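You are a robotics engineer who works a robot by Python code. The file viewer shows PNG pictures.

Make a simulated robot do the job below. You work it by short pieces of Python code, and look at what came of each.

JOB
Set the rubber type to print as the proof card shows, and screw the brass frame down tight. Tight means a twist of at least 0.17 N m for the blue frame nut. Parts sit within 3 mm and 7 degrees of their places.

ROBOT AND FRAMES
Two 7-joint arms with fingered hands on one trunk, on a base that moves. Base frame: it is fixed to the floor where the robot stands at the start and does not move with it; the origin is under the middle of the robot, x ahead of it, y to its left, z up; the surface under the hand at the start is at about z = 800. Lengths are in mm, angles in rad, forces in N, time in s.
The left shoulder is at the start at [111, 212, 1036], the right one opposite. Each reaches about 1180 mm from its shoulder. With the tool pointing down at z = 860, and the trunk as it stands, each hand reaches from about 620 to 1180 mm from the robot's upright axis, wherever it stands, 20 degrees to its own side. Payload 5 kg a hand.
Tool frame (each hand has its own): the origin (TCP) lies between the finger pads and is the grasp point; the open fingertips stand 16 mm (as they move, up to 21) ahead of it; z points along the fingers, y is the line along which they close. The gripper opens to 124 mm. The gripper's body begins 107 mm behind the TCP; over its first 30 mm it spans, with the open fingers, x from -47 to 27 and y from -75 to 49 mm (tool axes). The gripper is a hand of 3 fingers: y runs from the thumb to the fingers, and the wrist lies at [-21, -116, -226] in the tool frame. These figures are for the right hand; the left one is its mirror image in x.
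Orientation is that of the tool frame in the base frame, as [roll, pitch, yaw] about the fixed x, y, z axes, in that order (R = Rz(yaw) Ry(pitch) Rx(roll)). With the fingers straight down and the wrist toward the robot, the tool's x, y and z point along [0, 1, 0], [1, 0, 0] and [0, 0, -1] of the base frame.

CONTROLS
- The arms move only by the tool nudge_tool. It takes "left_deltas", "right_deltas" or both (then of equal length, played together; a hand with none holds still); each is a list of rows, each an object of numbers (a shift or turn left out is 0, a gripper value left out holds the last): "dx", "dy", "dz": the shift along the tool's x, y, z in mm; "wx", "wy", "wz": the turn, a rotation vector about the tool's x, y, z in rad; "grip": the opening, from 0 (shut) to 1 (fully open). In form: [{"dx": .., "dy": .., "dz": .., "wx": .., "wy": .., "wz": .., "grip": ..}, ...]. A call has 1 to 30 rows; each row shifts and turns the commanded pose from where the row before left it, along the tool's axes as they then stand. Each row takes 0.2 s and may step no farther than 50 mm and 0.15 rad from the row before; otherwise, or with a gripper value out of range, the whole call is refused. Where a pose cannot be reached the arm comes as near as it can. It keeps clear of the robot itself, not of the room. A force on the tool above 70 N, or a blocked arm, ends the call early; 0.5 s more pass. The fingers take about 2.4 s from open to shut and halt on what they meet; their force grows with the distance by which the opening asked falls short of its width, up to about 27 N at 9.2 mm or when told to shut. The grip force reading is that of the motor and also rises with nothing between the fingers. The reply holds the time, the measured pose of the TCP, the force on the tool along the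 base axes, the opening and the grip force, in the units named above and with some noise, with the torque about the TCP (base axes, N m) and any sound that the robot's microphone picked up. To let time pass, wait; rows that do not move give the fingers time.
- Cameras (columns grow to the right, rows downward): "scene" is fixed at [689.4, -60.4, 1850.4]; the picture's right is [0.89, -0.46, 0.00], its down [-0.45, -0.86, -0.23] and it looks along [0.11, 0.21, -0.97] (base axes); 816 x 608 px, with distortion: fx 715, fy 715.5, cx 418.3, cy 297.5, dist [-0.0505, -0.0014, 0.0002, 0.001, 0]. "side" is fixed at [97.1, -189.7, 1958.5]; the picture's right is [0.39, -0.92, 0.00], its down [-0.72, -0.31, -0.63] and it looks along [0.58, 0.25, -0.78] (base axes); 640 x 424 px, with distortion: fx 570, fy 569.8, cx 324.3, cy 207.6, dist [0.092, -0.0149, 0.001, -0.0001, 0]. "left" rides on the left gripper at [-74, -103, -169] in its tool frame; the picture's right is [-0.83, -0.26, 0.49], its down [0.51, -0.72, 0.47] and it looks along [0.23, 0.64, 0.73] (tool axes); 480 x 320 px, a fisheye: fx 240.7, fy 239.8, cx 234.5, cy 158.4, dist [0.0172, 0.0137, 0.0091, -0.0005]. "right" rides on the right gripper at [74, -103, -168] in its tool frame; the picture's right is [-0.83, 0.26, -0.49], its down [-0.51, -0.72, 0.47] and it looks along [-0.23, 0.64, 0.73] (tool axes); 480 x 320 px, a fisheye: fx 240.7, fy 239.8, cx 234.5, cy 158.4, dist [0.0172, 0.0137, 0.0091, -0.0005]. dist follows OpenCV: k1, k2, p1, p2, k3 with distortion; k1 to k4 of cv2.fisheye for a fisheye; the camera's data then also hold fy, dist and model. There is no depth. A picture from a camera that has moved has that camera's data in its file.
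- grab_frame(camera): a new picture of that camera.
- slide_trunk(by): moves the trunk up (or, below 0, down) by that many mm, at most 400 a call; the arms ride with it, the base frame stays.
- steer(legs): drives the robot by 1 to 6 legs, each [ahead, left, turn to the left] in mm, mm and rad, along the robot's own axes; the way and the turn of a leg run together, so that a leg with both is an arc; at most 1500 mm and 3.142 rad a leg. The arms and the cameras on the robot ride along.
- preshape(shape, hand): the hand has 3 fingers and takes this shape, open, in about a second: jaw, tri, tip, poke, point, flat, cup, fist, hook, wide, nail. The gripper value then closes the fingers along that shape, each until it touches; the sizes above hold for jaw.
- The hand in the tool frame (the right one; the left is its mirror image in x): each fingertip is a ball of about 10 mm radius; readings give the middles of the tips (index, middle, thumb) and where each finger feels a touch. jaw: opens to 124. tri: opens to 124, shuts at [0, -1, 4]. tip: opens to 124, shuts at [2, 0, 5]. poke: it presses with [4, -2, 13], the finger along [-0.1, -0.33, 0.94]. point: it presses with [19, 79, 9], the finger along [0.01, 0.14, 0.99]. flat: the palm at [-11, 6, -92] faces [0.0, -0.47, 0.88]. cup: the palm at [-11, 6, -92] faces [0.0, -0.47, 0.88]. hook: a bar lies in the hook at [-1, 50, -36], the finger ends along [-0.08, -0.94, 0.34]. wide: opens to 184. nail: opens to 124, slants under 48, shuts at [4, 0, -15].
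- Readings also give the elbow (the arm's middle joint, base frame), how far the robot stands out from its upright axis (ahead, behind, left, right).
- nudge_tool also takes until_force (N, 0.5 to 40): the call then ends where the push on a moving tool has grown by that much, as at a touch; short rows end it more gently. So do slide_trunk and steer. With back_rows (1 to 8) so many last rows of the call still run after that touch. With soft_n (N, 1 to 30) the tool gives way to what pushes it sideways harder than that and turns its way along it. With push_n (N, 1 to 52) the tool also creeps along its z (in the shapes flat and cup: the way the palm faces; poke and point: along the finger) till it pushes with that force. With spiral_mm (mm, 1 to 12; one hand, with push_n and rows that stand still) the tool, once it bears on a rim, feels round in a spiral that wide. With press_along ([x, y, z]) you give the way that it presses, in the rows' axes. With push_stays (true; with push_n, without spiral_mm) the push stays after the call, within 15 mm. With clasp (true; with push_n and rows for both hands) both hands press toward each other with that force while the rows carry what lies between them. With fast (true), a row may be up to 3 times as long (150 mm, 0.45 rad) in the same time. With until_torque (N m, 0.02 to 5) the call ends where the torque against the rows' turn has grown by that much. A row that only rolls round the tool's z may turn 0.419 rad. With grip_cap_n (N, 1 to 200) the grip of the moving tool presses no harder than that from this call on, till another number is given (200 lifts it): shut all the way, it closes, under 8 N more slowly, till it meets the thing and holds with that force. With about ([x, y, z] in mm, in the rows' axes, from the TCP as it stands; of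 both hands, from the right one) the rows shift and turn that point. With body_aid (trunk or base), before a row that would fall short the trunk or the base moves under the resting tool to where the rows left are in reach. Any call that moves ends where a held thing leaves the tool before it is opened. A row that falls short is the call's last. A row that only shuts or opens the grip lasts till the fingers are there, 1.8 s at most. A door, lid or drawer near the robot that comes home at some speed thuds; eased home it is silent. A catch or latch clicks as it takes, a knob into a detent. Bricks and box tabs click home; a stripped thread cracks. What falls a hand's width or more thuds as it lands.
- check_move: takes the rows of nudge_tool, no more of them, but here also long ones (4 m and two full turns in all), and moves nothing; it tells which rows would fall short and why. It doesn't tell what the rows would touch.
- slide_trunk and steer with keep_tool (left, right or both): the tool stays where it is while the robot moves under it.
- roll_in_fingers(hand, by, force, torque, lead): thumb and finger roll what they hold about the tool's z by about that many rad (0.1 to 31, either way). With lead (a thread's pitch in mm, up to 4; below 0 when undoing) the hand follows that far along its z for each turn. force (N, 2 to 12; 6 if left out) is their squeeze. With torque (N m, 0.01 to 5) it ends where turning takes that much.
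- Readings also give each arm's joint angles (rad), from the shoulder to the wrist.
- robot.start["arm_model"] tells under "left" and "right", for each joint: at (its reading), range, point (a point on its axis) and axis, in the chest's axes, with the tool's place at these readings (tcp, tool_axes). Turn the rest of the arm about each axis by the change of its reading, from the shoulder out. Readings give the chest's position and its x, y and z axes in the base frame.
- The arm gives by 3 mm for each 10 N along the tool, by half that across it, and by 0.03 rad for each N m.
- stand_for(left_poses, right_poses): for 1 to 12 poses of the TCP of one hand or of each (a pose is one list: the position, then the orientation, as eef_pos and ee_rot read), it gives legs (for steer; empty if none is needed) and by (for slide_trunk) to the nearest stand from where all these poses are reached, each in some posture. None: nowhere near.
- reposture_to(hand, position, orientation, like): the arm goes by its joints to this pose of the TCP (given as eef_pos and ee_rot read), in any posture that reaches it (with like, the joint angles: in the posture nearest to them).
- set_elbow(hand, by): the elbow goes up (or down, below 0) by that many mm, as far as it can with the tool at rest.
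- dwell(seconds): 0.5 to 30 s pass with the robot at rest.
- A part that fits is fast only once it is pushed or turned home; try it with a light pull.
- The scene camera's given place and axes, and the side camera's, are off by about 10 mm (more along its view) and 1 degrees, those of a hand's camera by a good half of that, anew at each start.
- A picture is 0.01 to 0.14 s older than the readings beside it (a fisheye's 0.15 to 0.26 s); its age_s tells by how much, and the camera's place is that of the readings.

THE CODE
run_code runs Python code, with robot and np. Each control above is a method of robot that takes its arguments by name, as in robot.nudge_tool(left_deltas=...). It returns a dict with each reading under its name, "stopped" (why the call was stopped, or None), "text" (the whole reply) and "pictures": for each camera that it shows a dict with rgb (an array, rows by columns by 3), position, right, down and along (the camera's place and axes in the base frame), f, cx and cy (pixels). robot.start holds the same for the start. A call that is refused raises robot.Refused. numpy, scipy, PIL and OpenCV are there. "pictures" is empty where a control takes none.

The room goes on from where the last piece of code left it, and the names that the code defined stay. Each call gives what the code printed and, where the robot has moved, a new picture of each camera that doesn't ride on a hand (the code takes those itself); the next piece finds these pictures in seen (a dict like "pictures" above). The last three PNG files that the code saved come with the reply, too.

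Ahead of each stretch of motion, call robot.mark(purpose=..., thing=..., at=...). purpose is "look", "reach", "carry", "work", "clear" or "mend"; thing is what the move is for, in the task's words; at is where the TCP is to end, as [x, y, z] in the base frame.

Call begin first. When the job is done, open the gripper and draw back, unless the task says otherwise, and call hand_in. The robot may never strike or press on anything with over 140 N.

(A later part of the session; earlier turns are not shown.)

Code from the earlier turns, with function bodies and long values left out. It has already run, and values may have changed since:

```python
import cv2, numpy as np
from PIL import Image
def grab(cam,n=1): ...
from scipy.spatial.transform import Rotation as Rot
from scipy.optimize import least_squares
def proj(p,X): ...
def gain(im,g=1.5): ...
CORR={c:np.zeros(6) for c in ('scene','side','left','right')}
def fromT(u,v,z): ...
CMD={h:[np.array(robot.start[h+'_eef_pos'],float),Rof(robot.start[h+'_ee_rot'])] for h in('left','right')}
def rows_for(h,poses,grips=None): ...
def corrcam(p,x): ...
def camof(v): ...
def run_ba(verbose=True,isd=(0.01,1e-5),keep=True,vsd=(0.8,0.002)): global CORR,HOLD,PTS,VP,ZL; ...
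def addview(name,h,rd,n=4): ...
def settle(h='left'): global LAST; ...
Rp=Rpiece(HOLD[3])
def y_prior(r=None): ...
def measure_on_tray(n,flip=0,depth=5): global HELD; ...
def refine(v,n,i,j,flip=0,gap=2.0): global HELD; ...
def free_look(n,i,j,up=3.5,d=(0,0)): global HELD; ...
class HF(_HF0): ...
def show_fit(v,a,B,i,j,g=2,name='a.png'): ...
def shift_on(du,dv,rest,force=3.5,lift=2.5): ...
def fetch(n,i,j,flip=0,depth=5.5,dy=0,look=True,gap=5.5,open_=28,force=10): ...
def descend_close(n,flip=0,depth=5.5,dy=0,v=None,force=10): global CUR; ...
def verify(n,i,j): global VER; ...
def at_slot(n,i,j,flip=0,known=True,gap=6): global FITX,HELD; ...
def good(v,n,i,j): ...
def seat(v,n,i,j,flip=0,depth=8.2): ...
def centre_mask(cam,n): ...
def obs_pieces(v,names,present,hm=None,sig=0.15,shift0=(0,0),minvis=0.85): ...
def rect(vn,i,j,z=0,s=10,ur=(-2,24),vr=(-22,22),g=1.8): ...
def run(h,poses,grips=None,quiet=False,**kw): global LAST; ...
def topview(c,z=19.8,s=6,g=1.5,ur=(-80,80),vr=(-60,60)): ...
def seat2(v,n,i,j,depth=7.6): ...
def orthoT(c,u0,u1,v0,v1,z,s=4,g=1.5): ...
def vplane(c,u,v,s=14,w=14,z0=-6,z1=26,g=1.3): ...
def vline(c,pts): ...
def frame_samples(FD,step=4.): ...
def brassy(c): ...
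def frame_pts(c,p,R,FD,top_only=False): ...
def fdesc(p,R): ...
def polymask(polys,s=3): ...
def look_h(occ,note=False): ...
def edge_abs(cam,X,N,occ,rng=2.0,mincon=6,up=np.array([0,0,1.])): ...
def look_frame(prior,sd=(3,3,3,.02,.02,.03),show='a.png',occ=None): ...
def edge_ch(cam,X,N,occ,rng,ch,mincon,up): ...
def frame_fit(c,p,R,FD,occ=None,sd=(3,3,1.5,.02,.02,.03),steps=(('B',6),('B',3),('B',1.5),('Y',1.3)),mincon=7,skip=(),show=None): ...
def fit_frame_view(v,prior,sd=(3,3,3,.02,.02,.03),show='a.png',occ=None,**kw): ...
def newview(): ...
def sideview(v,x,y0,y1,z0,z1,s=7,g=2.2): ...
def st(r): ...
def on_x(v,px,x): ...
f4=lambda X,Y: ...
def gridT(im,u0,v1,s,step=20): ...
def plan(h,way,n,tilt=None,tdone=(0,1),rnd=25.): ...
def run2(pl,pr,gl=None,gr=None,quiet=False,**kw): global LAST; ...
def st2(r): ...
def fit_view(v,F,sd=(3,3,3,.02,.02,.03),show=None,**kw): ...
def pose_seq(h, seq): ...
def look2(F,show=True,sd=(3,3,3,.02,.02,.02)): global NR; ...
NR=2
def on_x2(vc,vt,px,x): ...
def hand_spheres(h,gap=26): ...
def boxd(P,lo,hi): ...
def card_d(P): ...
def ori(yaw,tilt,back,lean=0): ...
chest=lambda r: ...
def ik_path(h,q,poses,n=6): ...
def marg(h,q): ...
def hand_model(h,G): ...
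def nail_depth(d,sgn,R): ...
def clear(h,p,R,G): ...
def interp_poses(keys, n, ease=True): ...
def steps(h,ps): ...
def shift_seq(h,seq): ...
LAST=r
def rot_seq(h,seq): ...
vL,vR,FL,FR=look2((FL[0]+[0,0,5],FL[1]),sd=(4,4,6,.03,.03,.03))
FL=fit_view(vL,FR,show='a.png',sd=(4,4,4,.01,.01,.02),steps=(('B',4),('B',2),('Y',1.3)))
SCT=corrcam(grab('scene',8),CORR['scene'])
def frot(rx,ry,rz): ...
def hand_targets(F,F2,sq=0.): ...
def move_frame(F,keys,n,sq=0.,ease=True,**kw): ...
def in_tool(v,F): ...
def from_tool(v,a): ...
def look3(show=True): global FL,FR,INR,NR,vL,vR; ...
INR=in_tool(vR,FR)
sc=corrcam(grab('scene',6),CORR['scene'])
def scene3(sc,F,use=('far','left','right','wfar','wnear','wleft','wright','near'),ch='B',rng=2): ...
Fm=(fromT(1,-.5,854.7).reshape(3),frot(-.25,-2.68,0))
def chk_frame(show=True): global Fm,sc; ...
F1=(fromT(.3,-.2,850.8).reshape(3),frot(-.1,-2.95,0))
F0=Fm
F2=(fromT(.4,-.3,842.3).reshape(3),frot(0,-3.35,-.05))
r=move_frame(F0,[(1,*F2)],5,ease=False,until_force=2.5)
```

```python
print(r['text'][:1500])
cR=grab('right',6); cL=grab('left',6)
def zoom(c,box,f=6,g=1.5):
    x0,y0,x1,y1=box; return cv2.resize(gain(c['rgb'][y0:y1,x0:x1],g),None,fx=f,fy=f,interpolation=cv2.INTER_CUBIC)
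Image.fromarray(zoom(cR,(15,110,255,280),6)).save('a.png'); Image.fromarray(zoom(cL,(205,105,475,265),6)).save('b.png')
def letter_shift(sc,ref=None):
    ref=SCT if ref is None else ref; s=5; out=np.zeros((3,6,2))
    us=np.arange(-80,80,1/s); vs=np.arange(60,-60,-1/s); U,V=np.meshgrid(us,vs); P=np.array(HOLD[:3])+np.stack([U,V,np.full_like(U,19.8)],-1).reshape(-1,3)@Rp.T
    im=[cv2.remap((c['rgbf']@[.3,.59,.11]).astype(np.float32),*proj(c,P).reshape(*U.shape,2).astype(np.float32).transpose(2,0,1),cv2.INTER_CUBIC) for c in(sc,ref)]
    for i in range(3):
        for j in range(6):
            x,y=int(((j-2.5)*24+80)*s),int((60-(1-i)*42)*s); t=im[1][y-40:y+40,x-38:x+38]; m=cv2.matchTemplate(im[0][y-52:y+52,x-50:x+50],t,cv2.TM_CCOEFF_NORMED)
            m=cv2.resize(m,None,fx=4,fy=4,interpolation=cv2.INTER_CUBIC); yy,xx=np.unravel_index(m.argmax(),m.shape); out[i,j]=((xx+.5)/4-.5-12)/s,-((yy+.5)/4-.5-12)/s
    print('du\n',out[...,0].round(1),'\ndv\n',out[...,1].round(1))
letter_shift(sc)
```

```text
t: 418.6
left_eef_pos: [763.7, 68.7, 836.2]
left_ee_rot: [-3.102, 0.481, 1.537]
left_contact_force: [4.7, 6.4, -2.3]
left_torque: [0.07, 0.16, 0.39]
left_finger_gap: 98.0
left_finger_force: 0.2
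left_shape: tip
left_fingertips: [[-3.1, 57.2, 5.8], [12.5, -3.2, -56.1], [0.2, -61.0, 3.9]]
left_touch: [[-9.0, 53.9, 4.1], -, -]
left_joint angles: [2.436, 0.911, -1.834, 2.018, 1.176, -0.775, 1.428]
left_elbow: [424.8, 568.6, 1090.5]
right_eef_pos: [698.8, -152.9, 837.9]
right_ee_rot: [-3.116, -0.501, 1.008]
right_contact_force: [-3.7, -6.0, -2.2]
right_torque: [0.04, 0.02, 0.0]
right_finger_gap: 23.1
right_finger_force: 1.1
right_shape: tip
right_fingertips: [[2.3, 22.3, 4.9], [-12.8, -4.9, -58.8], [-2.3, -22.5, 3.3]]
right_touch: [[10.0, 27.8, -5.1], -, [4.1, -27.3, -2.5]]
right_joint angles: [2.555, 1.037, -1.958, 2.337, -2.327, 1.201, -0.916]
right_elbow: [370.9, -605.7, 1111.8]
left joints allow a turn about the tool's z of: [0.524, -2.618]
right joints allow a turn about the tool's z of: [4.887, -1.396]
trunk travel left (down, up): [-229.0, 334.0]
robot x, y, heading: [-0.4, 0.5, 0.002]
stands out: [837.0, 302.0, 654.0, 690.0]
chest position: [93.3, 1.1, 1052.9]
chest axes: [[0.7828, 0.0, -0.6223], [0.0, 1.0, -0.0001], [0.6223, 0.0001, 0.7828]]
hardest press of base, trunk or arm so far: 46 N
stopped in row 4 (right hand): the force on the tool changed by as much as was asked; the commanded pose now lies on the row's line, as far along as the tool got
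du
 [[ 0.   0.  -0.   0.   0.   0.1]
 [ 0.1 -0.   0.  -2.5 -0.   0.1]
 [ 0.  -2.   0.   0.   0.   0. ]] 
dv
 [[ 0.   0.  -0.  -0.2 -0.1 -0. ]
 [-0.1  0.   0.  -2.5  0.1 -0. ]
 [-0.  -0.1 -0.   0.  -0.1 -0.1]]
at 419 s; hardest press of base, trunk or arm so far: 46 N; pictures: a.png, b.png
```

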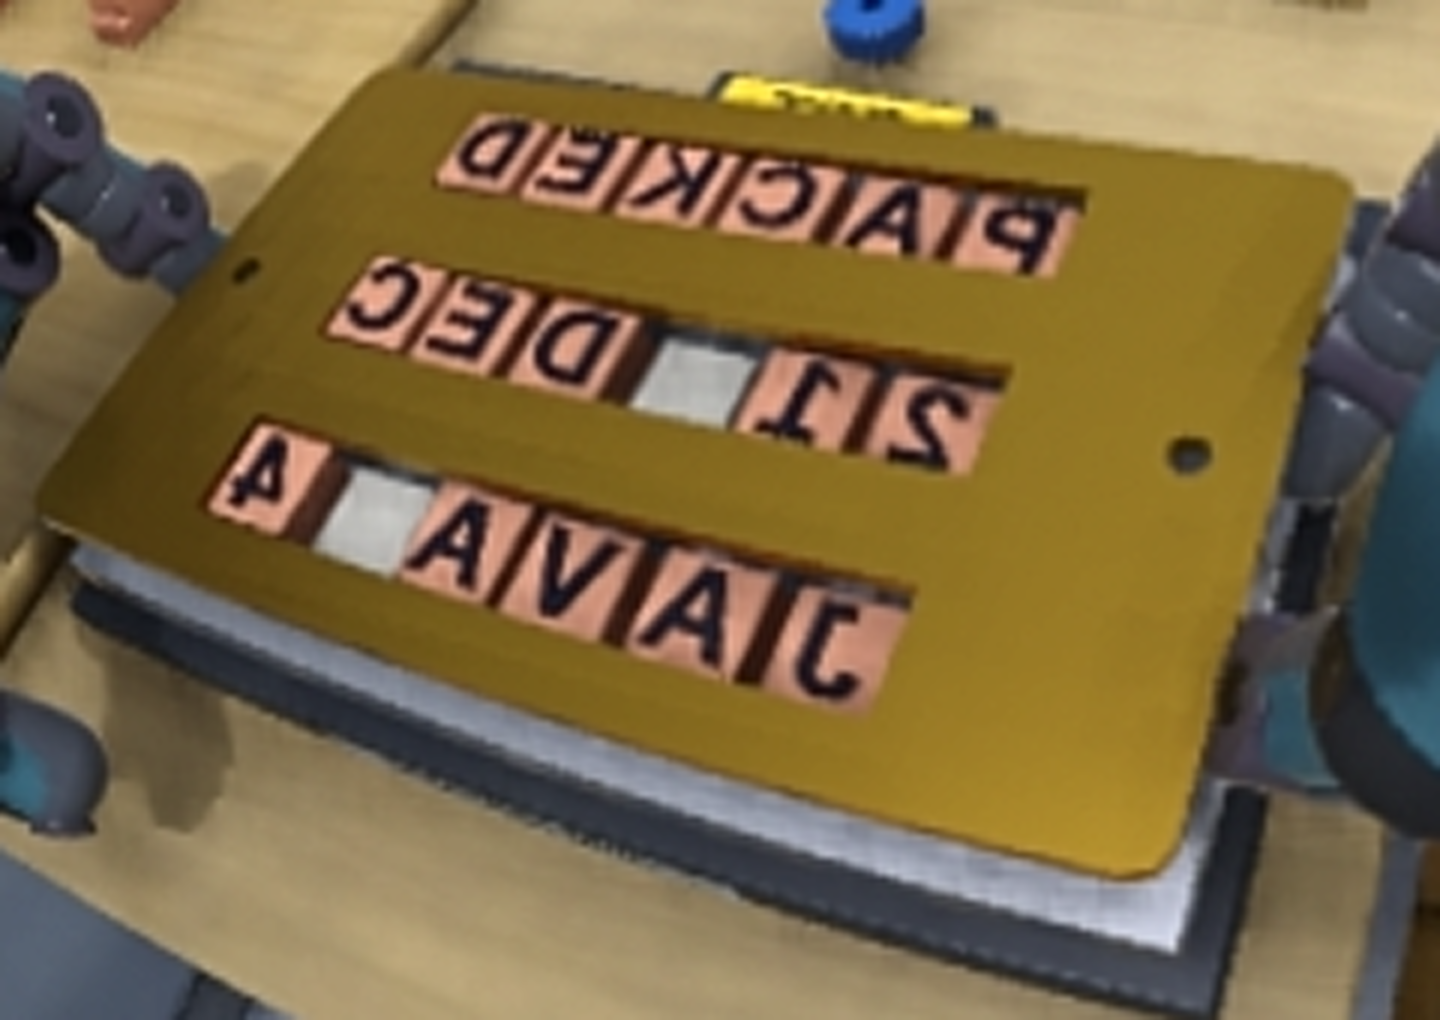

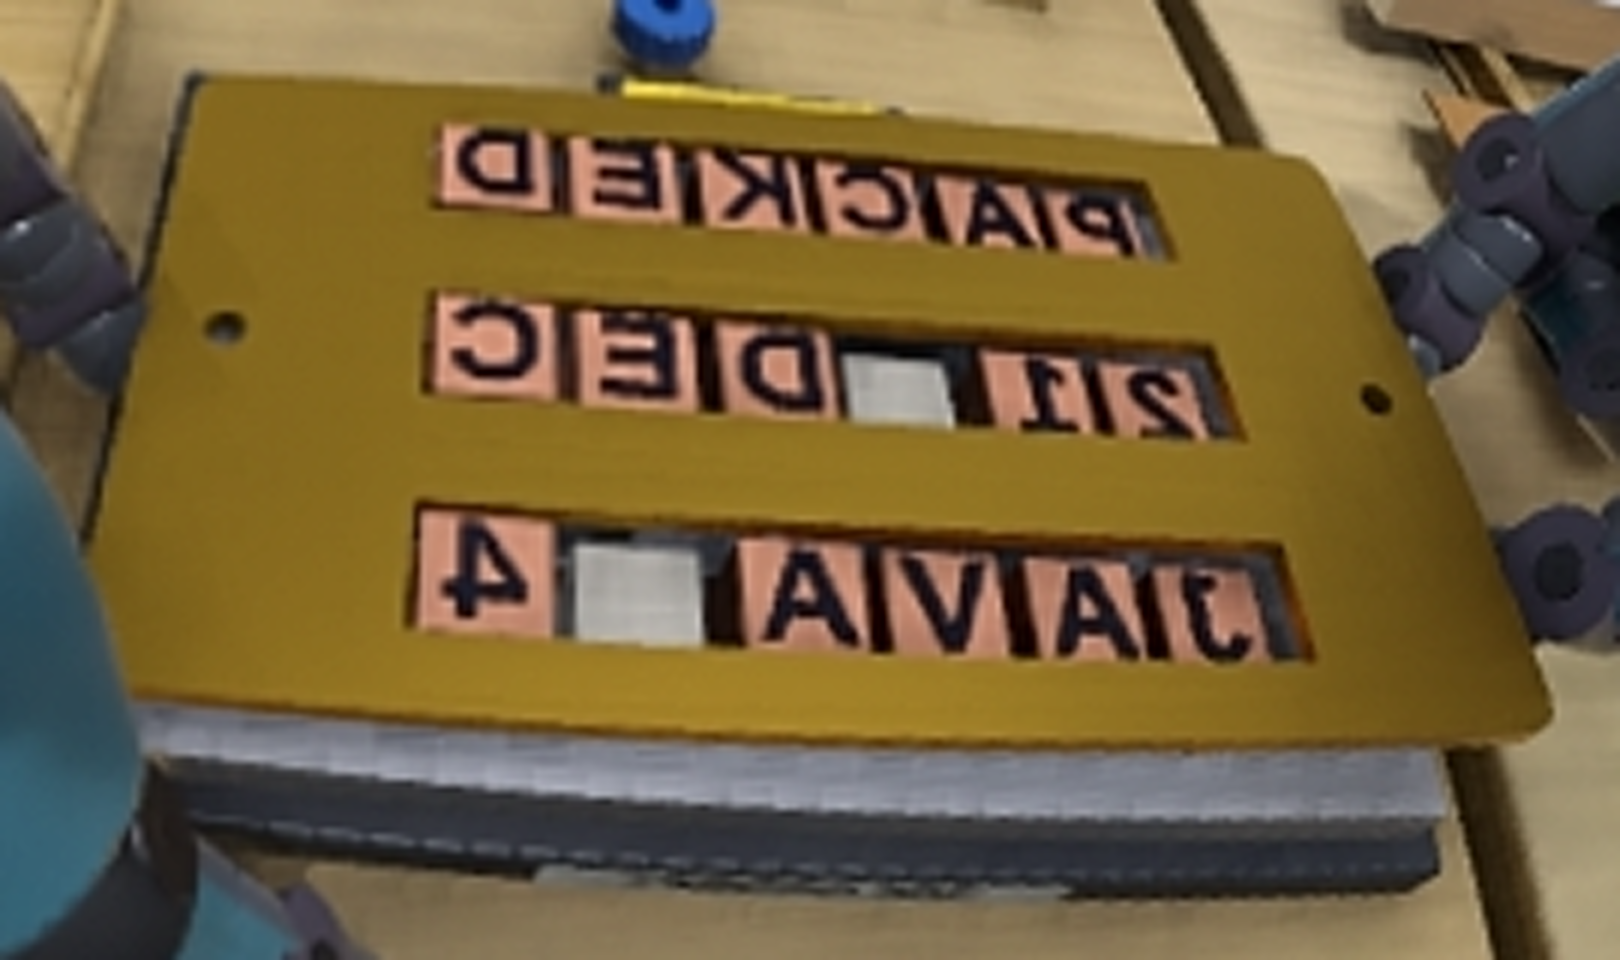

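```python
def lum(c): return (c['rgbf']@[.3,.59,.11]).astype(np.float32)
def patch(c,P): return cv2.remap(lum(c),*proj(c,P.reshape(-1,3)).reshape(*P.shape[:2],2).astype(np.float32).transpose(2,0,1),cv2.INTER_CUBIC)
LET=[(i,j) for i in range(3) for j in range(6) if (i,j) not in((1,3),(2,1))]
def grid(cu,cv_,hw,hv0,hv1,s=4):
    U,V=np.meshgrid(cu+np.arange(-hw*s,hw*s+1)/s,cv_+np.arange(hv1*s,hv0*s-1,-1)/s); return np.stack([U,V,np.full_like(U,19.8)],-1)
H0=np.array(HOLD[:3])
def rel_holder(views,verbose=True):
    # views: (camera, frame pose in that camera's world); unknown: frame pose in holder axes
    F=Fm; x=np.r_[Rp.T@(F[0]-H0),Rot.from_matrix(Rp.T@F[1]).as_rotvec()]
    w=lambda X,x,Fv:Fv[0]+((X-x[:3])@Rot.from_rotvec(x[3:]).as_matrix())@Fv[1].T
    for it in range(3):
        obs=[]
        for c,Fv in views:
            for i,j in LET:
                cu,cv_=(j-2.5)*24,(1-i)*42
                t=patch(SCT,H0+grid(cu,cv_,7,-3,8)@Rp.T); g=patch(c,w(grid(cu,cv_,10,-6,11),x,Fv)); g=cv2.GaussianBlur(g,(0,0),1.5)
                m=cv2.matchTemplate(g,t,cv2.TM_CCOEFF_NORMED); m=cv2.resize(m,None,fx=4,fy=4,interpolation=cv2.INTER_CUBIC); yy,xx=np.unravel_index(m.argmax(),m.shape)
                d=np.array([((xx+.5)/4-.5-12)/4,-((yy+.5)/4-.5-12)/4,0]); X=np.array([cu,cv_+2.5,19.8])
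                if m.max()>.8: obs.append((c,Fv,X,proj(c,w((X+d)[None],x,Fv))[0]))
        f=lambda y:np.concatenate([proj(c,w(X[None],y,Fv))[0]-q for c,Fv,X,q in obs])/.3
        r_=least_squares(f,x,loss='soft_l1',x_scale=[1,1,1,.01,.01,.01]); x=r_.x
    R=Rot.from_rotvec(x[3:]).as_matrix()
    print(len(obs),'frame in holder',x[:3].round(2),np.degrees(x[3:]).round(2),'rms px',(np.sqrt(np.mean(r_.fun**2))*.3).round(2))
    if verbose:
        for vv in(42,0,-42): print('  underside',[round(float((x[:3]+R@[u,vv,-4])[2]),1) for u in(-118,-104,-60,-36,-12,12,36,60,70,118)])
    return x
rel_holder([(camof(vL),FL)],0); rel_holder([(camof(vR),FR)],0); x=rel_holder([(camof(vL),FL),(camof(vR),FR)]); x=rel_holder([(camof(vL),FL),(camof(vR),FR),(sc,Fm)])
```

```text
16 frame in holder [ 2.03  0.06 21.64] [-1.37 -2.85 -0.01] rms px 0.08
16 frame in holder [ 0.59 -0.33 22.23] [-1.02 -3.   -0.57] rms px 0.1
32 frame in holder [ 1.31 -0.86 22.96] [-1.66 -3.04 -0.27] rms px 0.27
  underside [11.5, 12.2, 14.6, 15.8, 17.1, 18.4, 19.7, 20.9, 21.5, 24.0]
  underside [12.7, 13.5, 15.8, 17.1, 18.3, 19.6, 20.9, 22.2, 22.7, 25.2]
  underside [13.9, 14.7, 17.0, 18.3, 19.5, 20.8, 22.1, 23.4, 23.9, 26.4]
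48 frame in holder [ 1.04 -0.63 22.72] [-1.58 -3.07 -0.29] rms px 0.31
  underside [11.3, 12.0, 14.4, 15.7, 16.9, 18.2, 19.5, 20.8, 21.3, 23.9]
  underside [12.4, 13.2, 15.5, 16.8, 18.1, 19.4, 20.7, 21.9, 22.5, 25.1]
  underside [13.6, 14.3, 16.7, 17.9, 19.2, 20.5, 21.8, 23.1, 23.6, 26.2]
at 419 s; hardest press of base, trunk or arm so far: 46 N; pictures: none, as the robot has not moved
```

```python
for h,s in(('left',2.2),('right',-2.0)):
    CMD[h]=[np.array(LAST[h+'_eef_pos'],float)+Rp@[s,0,.5],CMD[h][1]]
p,Q=CMD['right']; c0=p+Q@[7.5,0,-5.5]; ax=Rp[:,1]
print('z axis now',(Rp.T@Q[:,2]).round(2))
n=5; pr=[]
for k in range(1,n+1):
    dR=Rot.from_rotvec(-ax*np.radians(13)*k/n).as_matrix(); pr.append((c0+dR@(p-c0)+Rp@[-1.6*min(1,k/2),0,0],dR@Q))
print('z axis then',(Rp.T@pr[-1][1][:,2]).round(2))
pl=[tuple(CMD['left'])]*n
print(robot.check_move(right_deltas=rows_for('right',pr,None))['text'][:400])
```

```text
z axis now [-0.48  0.01 -0.88]
z axis then [-0.27  0.01 -0.96]
every row is in reach
right fingertips at the last pose, as now bent (base frame): [[720.0, -160.0, 835.0], [680.0, -173.0, 893.0], [680.0, -141.0, 837.0]]
at 419 s; hardest press of base, trunk or arm so far: 46 N; pictures: scene, side
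```

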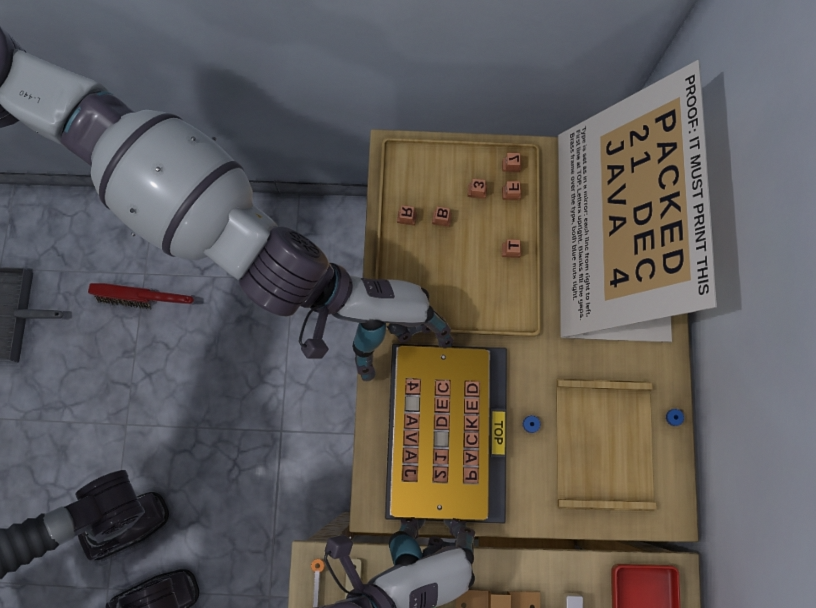

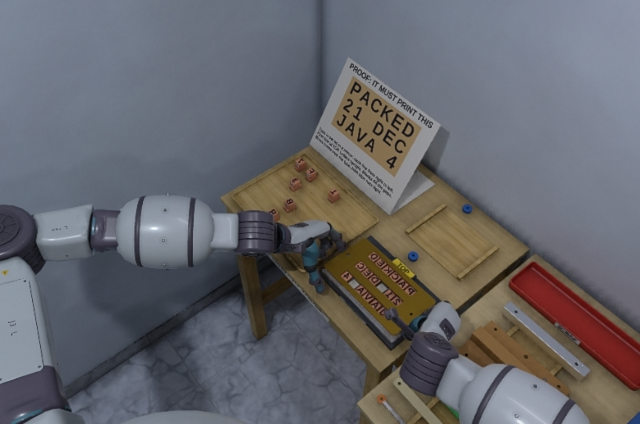

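```python
robot.mark(purpose='carry',thing='brass frame',at=[float(x) for x in pr[-1][0]])
r=run2(pl,pr)
settle(); st2(LAST); chk_frame(); x=rel_holder([(camof(vL),FL),(camof(vR),FR),(sc,Fm)]); letter_shift(sc); print(LAST['right_elbow'], 'leant' in r['text'])
```

```text
t 420.6 stop None 
  left [-102.8  -53.3  834.5] err [-2.3 -0.3 -1.5] F [-5.2 -0.2 -3.5] T [-0.25 -0.06  0.27] gap 100.5 [[-0.3, 60.5, 5.1], [0.2, -61.0, 3.9]] [[-5.9, 57.5, 5.0], None, None]
  right [123.1  -7.9 837.2] err [ 2.2 -0.5 -2.3] F [7.6 0.1 0.1] T [-0.08  0.08 -0.04] gap 23.0 [[0.8, 22.9, 4.6], [-2.3, -23.0, 3.3]] [[9.7, 28.4, -3.2], None, [3.3, -27.9, 2.5]]
t 421.1 stop None 
  left [-102.8  -53.3  834.2] err [-2.3 -0.3 -1.8] F [-5.   0.4 -4.5] T [-0.26 -0.04  0.3 ] gap 97.8 [[-0.6, 60.5, 3.9], [0.2, -61.0, 3.9]] [[-5.1, 57.1, 5.4], None, None]
  right [123.1  -7.8 837.2] err [ 2.1 -0.4 -2.3] F [ 7.  -0.6 -0. ] T [-0.09  0.06  0.01] gap 23.0 [[0.8, 22.9, 4.6], [-2.3, -23.0, 3.3]] [[10.0, 28.2, -2.7], None, [3.1, -28.6, 2.4]]
R17 frame [ -1.32  -0.01 813.33] rot [ -0.95 -15.16   0.25] 0.69 {'far': (29, 0.05), 'left': (13, 0.29), 'near': (27, -0.04), 'wfar': (34, -0.31), 'wleft': (2, 0.56), 'wnear': (14, -0.48), 'wright': (5, -0.06)} | tips rel. frame [array([124.9,  14.6, -13.4]), array([124.8, -31.5, -13.4])]
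L134 frame [  1.52   3.45 807.24] rot [  2.34 -15.31  -0.91] 0.66 {'far': (24, 0.09), 'near': (15, 0.41), 'right': (2, -0.3), 'wfar': (30, -0.01), 'wleft': (3, 0.19), 'wnear': (36, 0.02)} | tips rel. frame [array([-116.8,   -1.2,   54.4]), array([ -65.8, -111.4,   49.5])]
[  1.65   0.26 810.28] rot [  0.58 -15.24  -0.82] {'wfar': (82, -0.07), 'wleft': (2, -1.22), 'wnear': (85, -0.0), 'wright': (4, -0.26)}
[  2.32   0.35 810.28] rot [  0.59 -15.24  -0.74] {'far': (18, 1.87), 'left': (2, 2.56), 'right': (29, 0.27), 'wfar': (81, 0.14), 'wleft': (3, -1.43), 'wnear': (86, -0.09), 'wright': (6, 0.37)}
underside above plate at u=-118,-70,0,70,118: [-46.7, -34.1, -15.7, 2.7, 15.3]
44 frame in holder [ -0.06   1.24 -10.43] [  2.64 -14.89  -0.66] rms px 1.16
  underside [-42.6, -39.0, -27.7, -21.5, -15.4, -9.2, -3.1, 3.1, 5.7, 18.0]
  underside [-44.6, -41.0, -29.7, -23.5, -17.4, -11.2, -5.0, 1.1, 3.7, 16.0]
  underside [-46.6, -43.0, -31.7, -25.5, -19.3, -13.2, -7.0, -0.9, 1.7, 14.0]
du
 [[ 0.   0.  -0.   0.1 -0.   0.1]
 [ 0.1 -0.  -0.  -2.5 -0.   0.1]
 [ 0.  -1.7  0.   0.  -0.   0. ]] 
dv
 [[-0.   0.  -0.  -0.7 -0.3 -0.7]
 [-0.1  0.   0.  -2.5  0.   0. ]
 [-0.  -0.1 -0.1  0.1  0.  -0.1]]
[412.1, -572.5, 1141.6] False
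at 421 s; hardest press of base, trunk or arm so far: 46 N; pictures: scene, side, b.png, a.png, c.png
```

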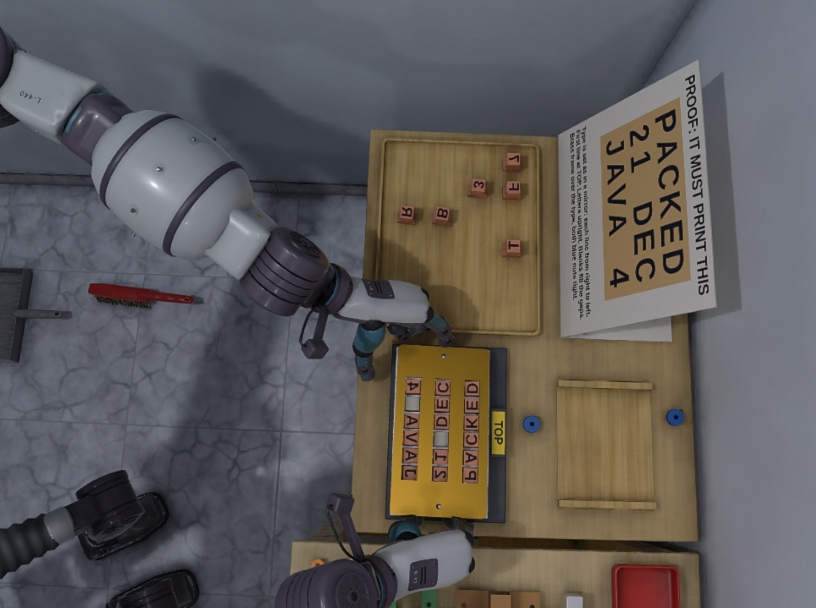

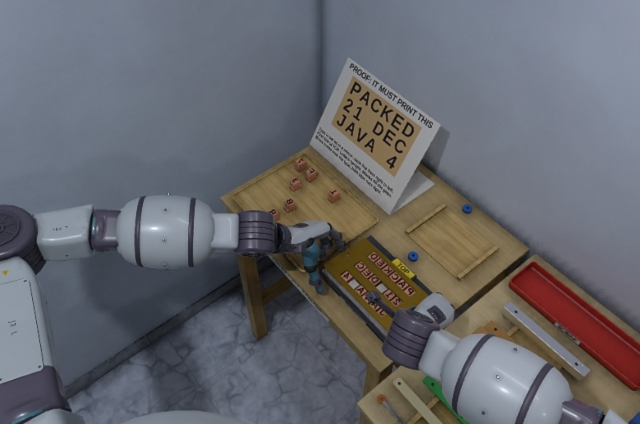

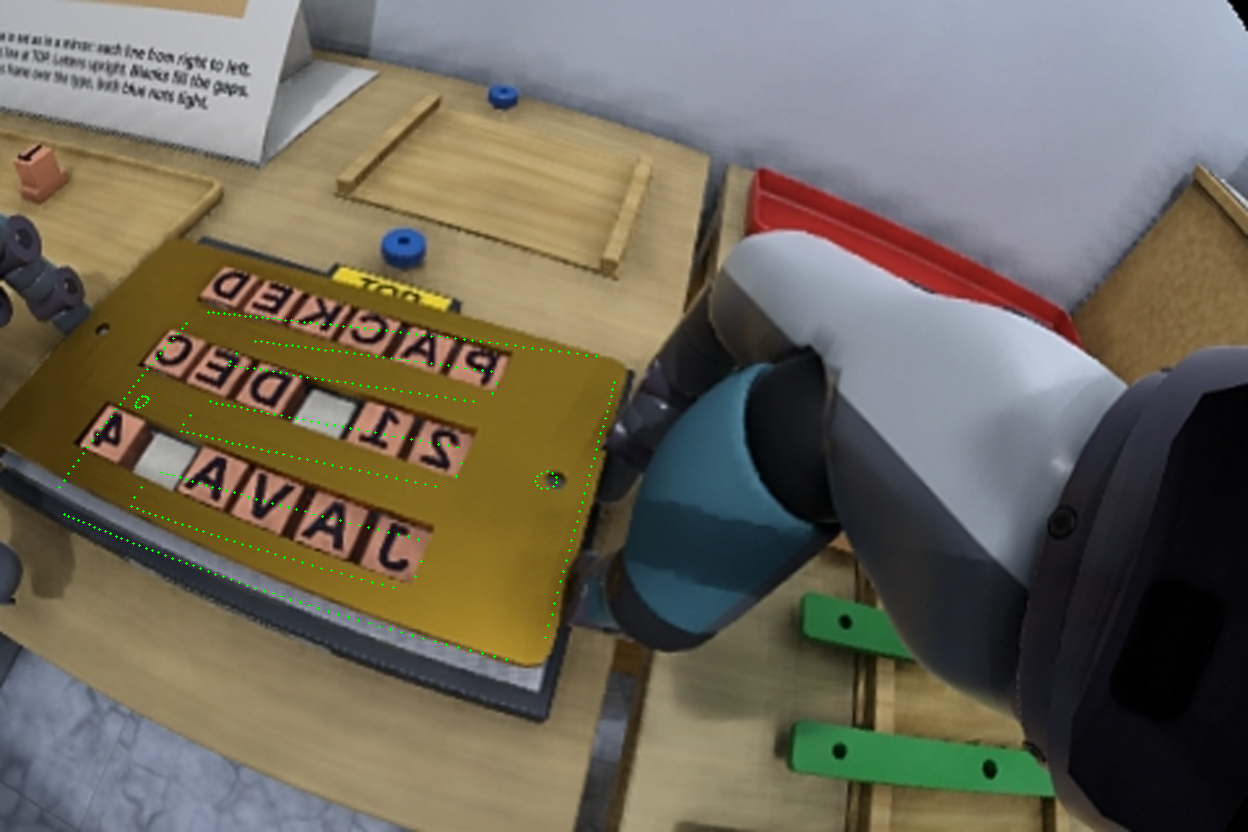

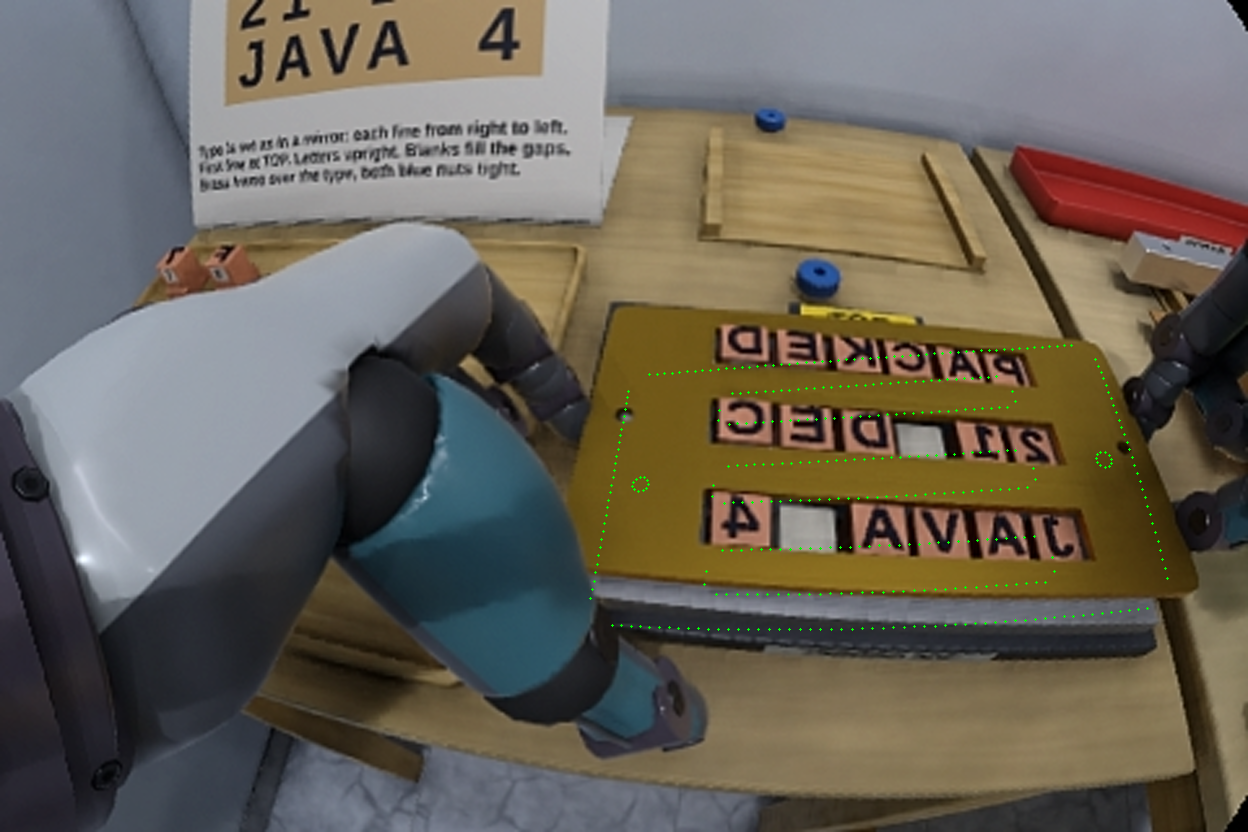

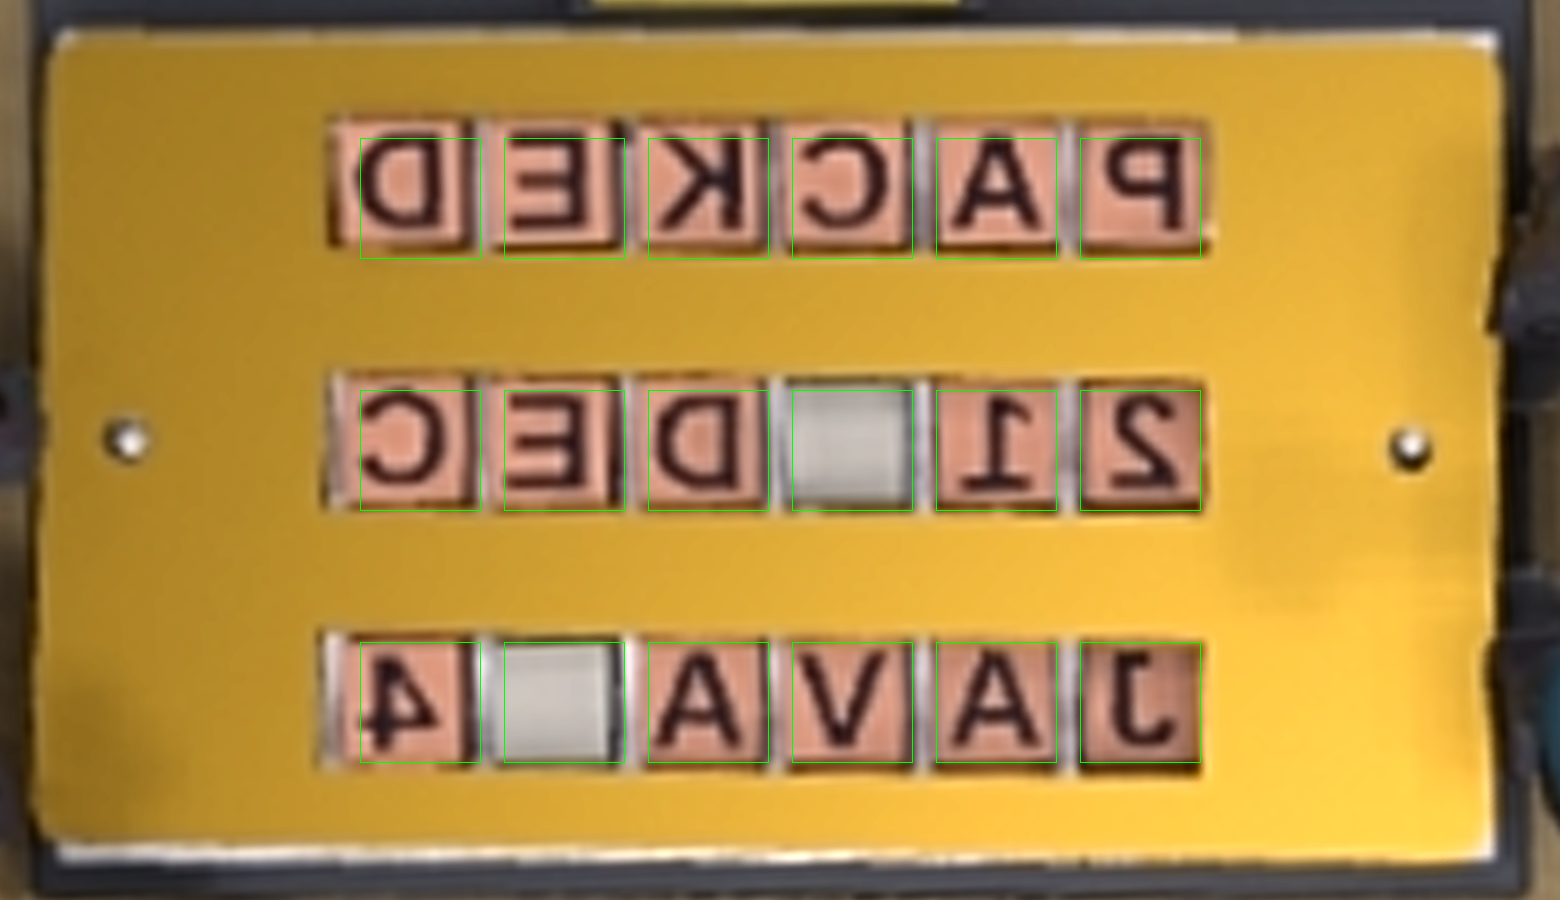

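```python
def refit(F,show=True):
    global FL,FR,Fm,INR
    st=(('B',7),('B',4),('B',2),('Y',1.3))
    FR=fit_view(vR,F,show='b.png' if show else None,sd=(4,4,4,.03,.03,.02),steps=st); INR=in_tool(vR,FR)
    FL=fit_view(vL,FR,show='a.png' if show else None,sd=(4,4,4,.02,.02,.02),steps=st)
    rv=(Rot.from_matrix(Rp.T@FL[1]).as_rotvec()+Rot.from_matrix(Rp.T@FR[1]).as_rotvec())/2
    F=(fromT(0,-.4,(FL[0][2]+FR[0][2])/2).reshape(3),Rp@Rot.from_rotvec([rv[0],rv[1],0]).as_matrix())
    Fm=scene3(sc,F,use=('far','left','right','wfar','wnear','wleft','wright'),ch='Y',rng=2.5)
    Image.fromarray(topview(sc,z=19.8,s=6,ur=(-130,130),vr=(-75,75))).save('c.png')
    rel_holder([(camof(vL),FL)],0); rel_holder([(camof(vR),FR)],0); return rel_holder([(camof(vL),FL),(camof(vR),FR),(sc,Fm)])
x=refit((fromT(-1,-.5,842).reshape(3),frot(-1,-2.5,-.3)))
```

```text
R17 frame [ -1.88   0.8  839.37] rot [ 0.05 -2.06 -1.04] 0.56 {'far': (45, 0.15), 'left': (24, -0.17), 'near': (40, 0.44), 'right': (2, -0.01), 'wfar': (83, 0.11), 'wnear': (97, 0.02), 'wright': (6, 0.06)} | tips rel. frame [array([124. ,  16.6, -11. ]), array([124.9, -29.4, -10.3])]
L134 frame [  1.98   0.45 840.36] rot [-1.64 -2.38 -0.28] 0.5 {'far': (48, -0.24), 'left': (3, 0.34), 'near': (52, 0.08), 'right': (29, -0.08), 'wfar': (65, -0.24), 'wleft': (6, 0.07), 'wnear': (92, -0.02), 'wright': (2, -1.22)} | tips rel. frame [array([-127.9,    1.8,   -6.2]), array([ -77.9, -108.9,   -7.3])]
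[ -0.94  -0.53 839.87] rot [-0.8  -2.21 -0.68] {'far': (55, 1.13), 'left': (29, 0.04), 'right': (29, -0.0), 'wfar': (82, 1.19), 'wleft': (4, 1.56), 'wnear': (70, -0.34), 'wright': (4, -0.06)}
16 frame in holder [ 1.9   0.13 19.47] [-1.25 -2.33 -0.18] rms px 0.13
16 frame in holder [-1.21  0.81 18.7 ] [ 0.11 -2.24 -1.15] rms px 0.11
48 frame in holder [ 0.04 -0.83 21.18] [-1.51 -2.86 -0.83] rms px 0.65
  underside [10.2, 10.9, 13.1, 14.3, 15.5, 16.7, 17.9, 19.1, 19.6, 22.0]
  underside [11.3, 12.0, 14.2, 15.4, 16.6, 17.8, 19.0, 20.2, 20.7, 23.1]
  underside [12.4, 13.1, 15.3, 16.5, 17.7, 18.9, 20.1, 21.3, 21.8, 24.2]
at 421 s; hardest press of base, trunk or arm so far: 46 N; pictures: b.png, a.png, c.png
```

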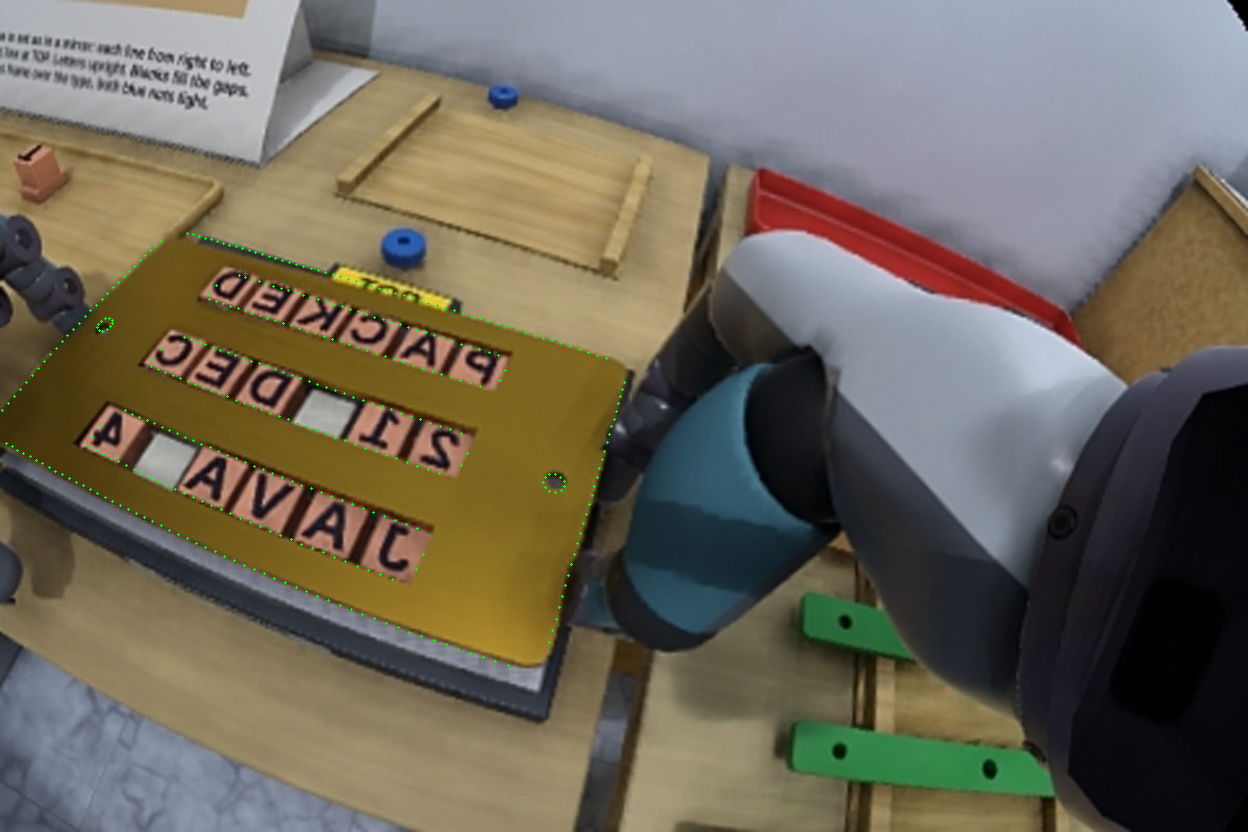

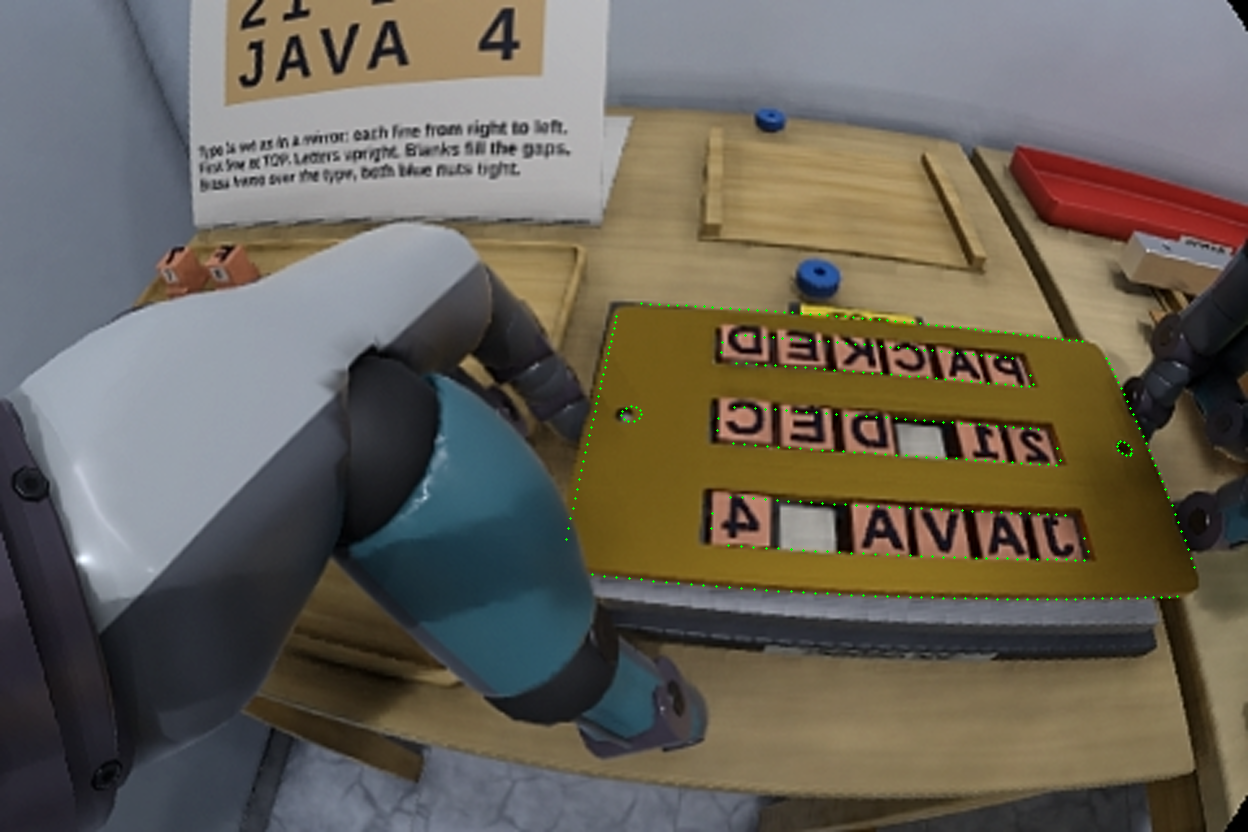

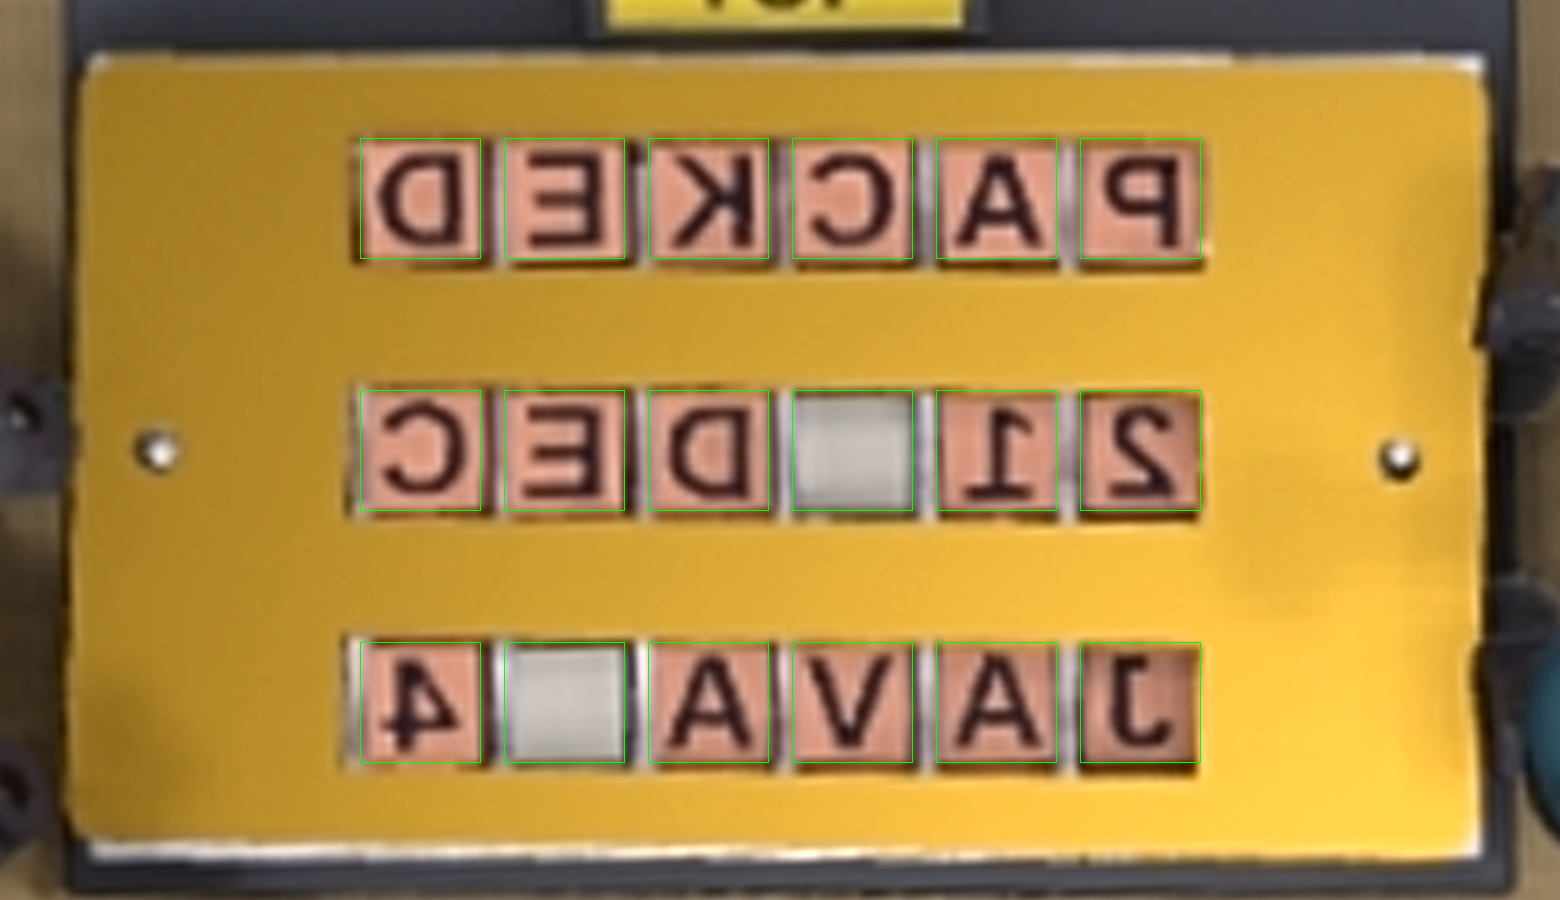

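```python
p,Q=CMD['right']
seq=[(1,.5,0,.3),(2,1,0,.5),(3,1.4,.3,.7),(3.8,1.5,.3,.7),(4.6,1.5,.3,.7),(5.4,1.5,0,.7)]
pr=[(p+Rp@np.array(s[:3]),Rot.from_rotvec([0,0,np.radians(s[3])]).as_matrix()@Q) for s in seq]
pl=shift_seq('left',[(.6,0,0),(1.2,0,-.3),(1.6,0,-.6),(1.6,0,-1),(1.6,0,-1.4),(1.6,0,-1.8)])
robot.mark(purpose='carry',thing='brass frame',at=[float(x) for x in pr[-1][0]])
r=run2(pl,pr); settle(); st2(LAST)
def look4(F):
    global NR,vL,vR,sc
    vL=newview(); NR+=1; vR='R%d'%NR; addview(vR,'right',LAST,4); sc=corrcam(grab('scene',8),CORR['scene'])
    x=refit(F); letter_shift(sc); return x
x=look4((fromT(.5,-.3,838).reshape(3),frot(0,-1.5,0)))
```

```text
t 422.7 stop None 
  left [-101.7  -54.6  833.6] err [-2.7 -1.6 -0.6] F [-6.1  0.2 -2.9] T [-0.13 -0.05  0.31] gap 99.3 [[0.3, 60.0, 5.1], [0.2, -61.0, 3.9]] [[-7.2, 57.4, 5.1], None, None]
  right [126.3  -6.6 838.9] err [-0.1 -0.7 -0.6] F [ 3.1 -0.2 -0.1] T [ 0.03 -0.02  0.02] gap 23.0 [[0.8, 22.9, 4.6], [-2.3, -23.0, 3.3]] [[6.3, 24.7, 17.3], None, [2.9, -28.0, 16.6]]
t 423.2 stop None 
  left [-101.7  -54.4  833.5] err [-2.7 -1.4 -0.7] F [-5.9  0.1 -3.1] T [-0.17 -0.02  0.34] gap 99.3 [[0.3, 60.0, 5.1], [0.2, -61.0, 3.9]] [[-6.3, 56.9, 5.8], None, None]
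  right [126.4  -6.3 838.8] err [ 0.  -0.4 -0.7] F [ 3.3  0.3 -0.7] T [ 0.02 -0.04  0.06] gap 25.6 [[0.8, 22.9, 4.6], [-2.7, -24.0, 3.6]] [[6.6, 25.7, 17.1], None, [3.4, -27.8, 16.1]]
R18 frame [ -1.58   1.86 837.  ] rot [ 1.15 -0.83 -0.55] 0.55 {'far': (44, -0.02), 'left': (25, -0.4), 'near': (3, 1.03), 'right': (3, 0.15), 'wfar': (73, -0.3), 'wleft': (6, 0.76), 'wnear': (76, 0.04), 'wright': (5, 0.33)} | tips rel. frame [array([126.9,  15.9,  -4.8]), array([128.6, -31.1,  -3.4])]
L135 frame [  1.04  -1.08 840.52] rot [-3.89  0.8   0.77] 0.63 {'far': (44, -0.09), 'left': (3, 0.6), 'near': (7, 0.41), 'right': (11, 0.11), 'wfar': (56, -0.23), 'wleft': (5, 0.93), 'wnear': (56, 0.03), 'wright': (4, 1.43)} | tips rel. frame [array([-125.3,    4.7,  -15.2]), array([ -77.3, -106.4,  -16.9])]
[  0.42   0.32 838.76] rot [-1.37 -0.02  0.06] {'far': (55, 0.38), 'left': (29, -0.9), 'right': (29, -0.54), 'wfar': (73, -0.21), 'wleft': (4, -0.15), 'wnear': (95, -0.78), 'wright': (6, 0.65)}
16 frame in holder [ 0.74 -1.32 19.34] [-3.53  0.8   0.9 ] rms px 0.1
16 frame in holder [-0.68  1.98 16.26] [ 1.08 -0.97 -0.6 ] rms px 0.12
48 frame in holder [ 0.67  0.26 18.01] [-2.29 -0.61  0.12] rms px 0.69
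  underside [11.1, 11.2, 11.7, 12.0, 12.2, 12.5, 12.7, 13.0, 13.1, 13.6]
  underside [12.8, 12.9, 13.4, 13.6, 13.9, 14.1, 14.4, 14.6, 14.8, 15.3]
  underside [14.4, 14.6, 15.1, 15.3, 15.6, 15.8, 16.1, 16.3, 16.4, 16.9]
du
 [[ 0.   0.  -0.   0.1 -0.   0. ]
 [ 0.1  0.  -0.  -0.1 -0.   0. ]
 [-0.1 -0.4 -0.   0.   0.   0. ]] 
dv
 [[ 0.   0.   0.  -0.7 -0.3 -0.6]
 [-0.1  0.  -0.  -0.1  0.  -0. ]
 [ 0.1 -0.  -0.1 -0.  -0.1  0. ]]
at 423 s; hardest press of base, trunk or arm so far: 46 N; pictures: scene, side, b.png, a.png, c.png
```

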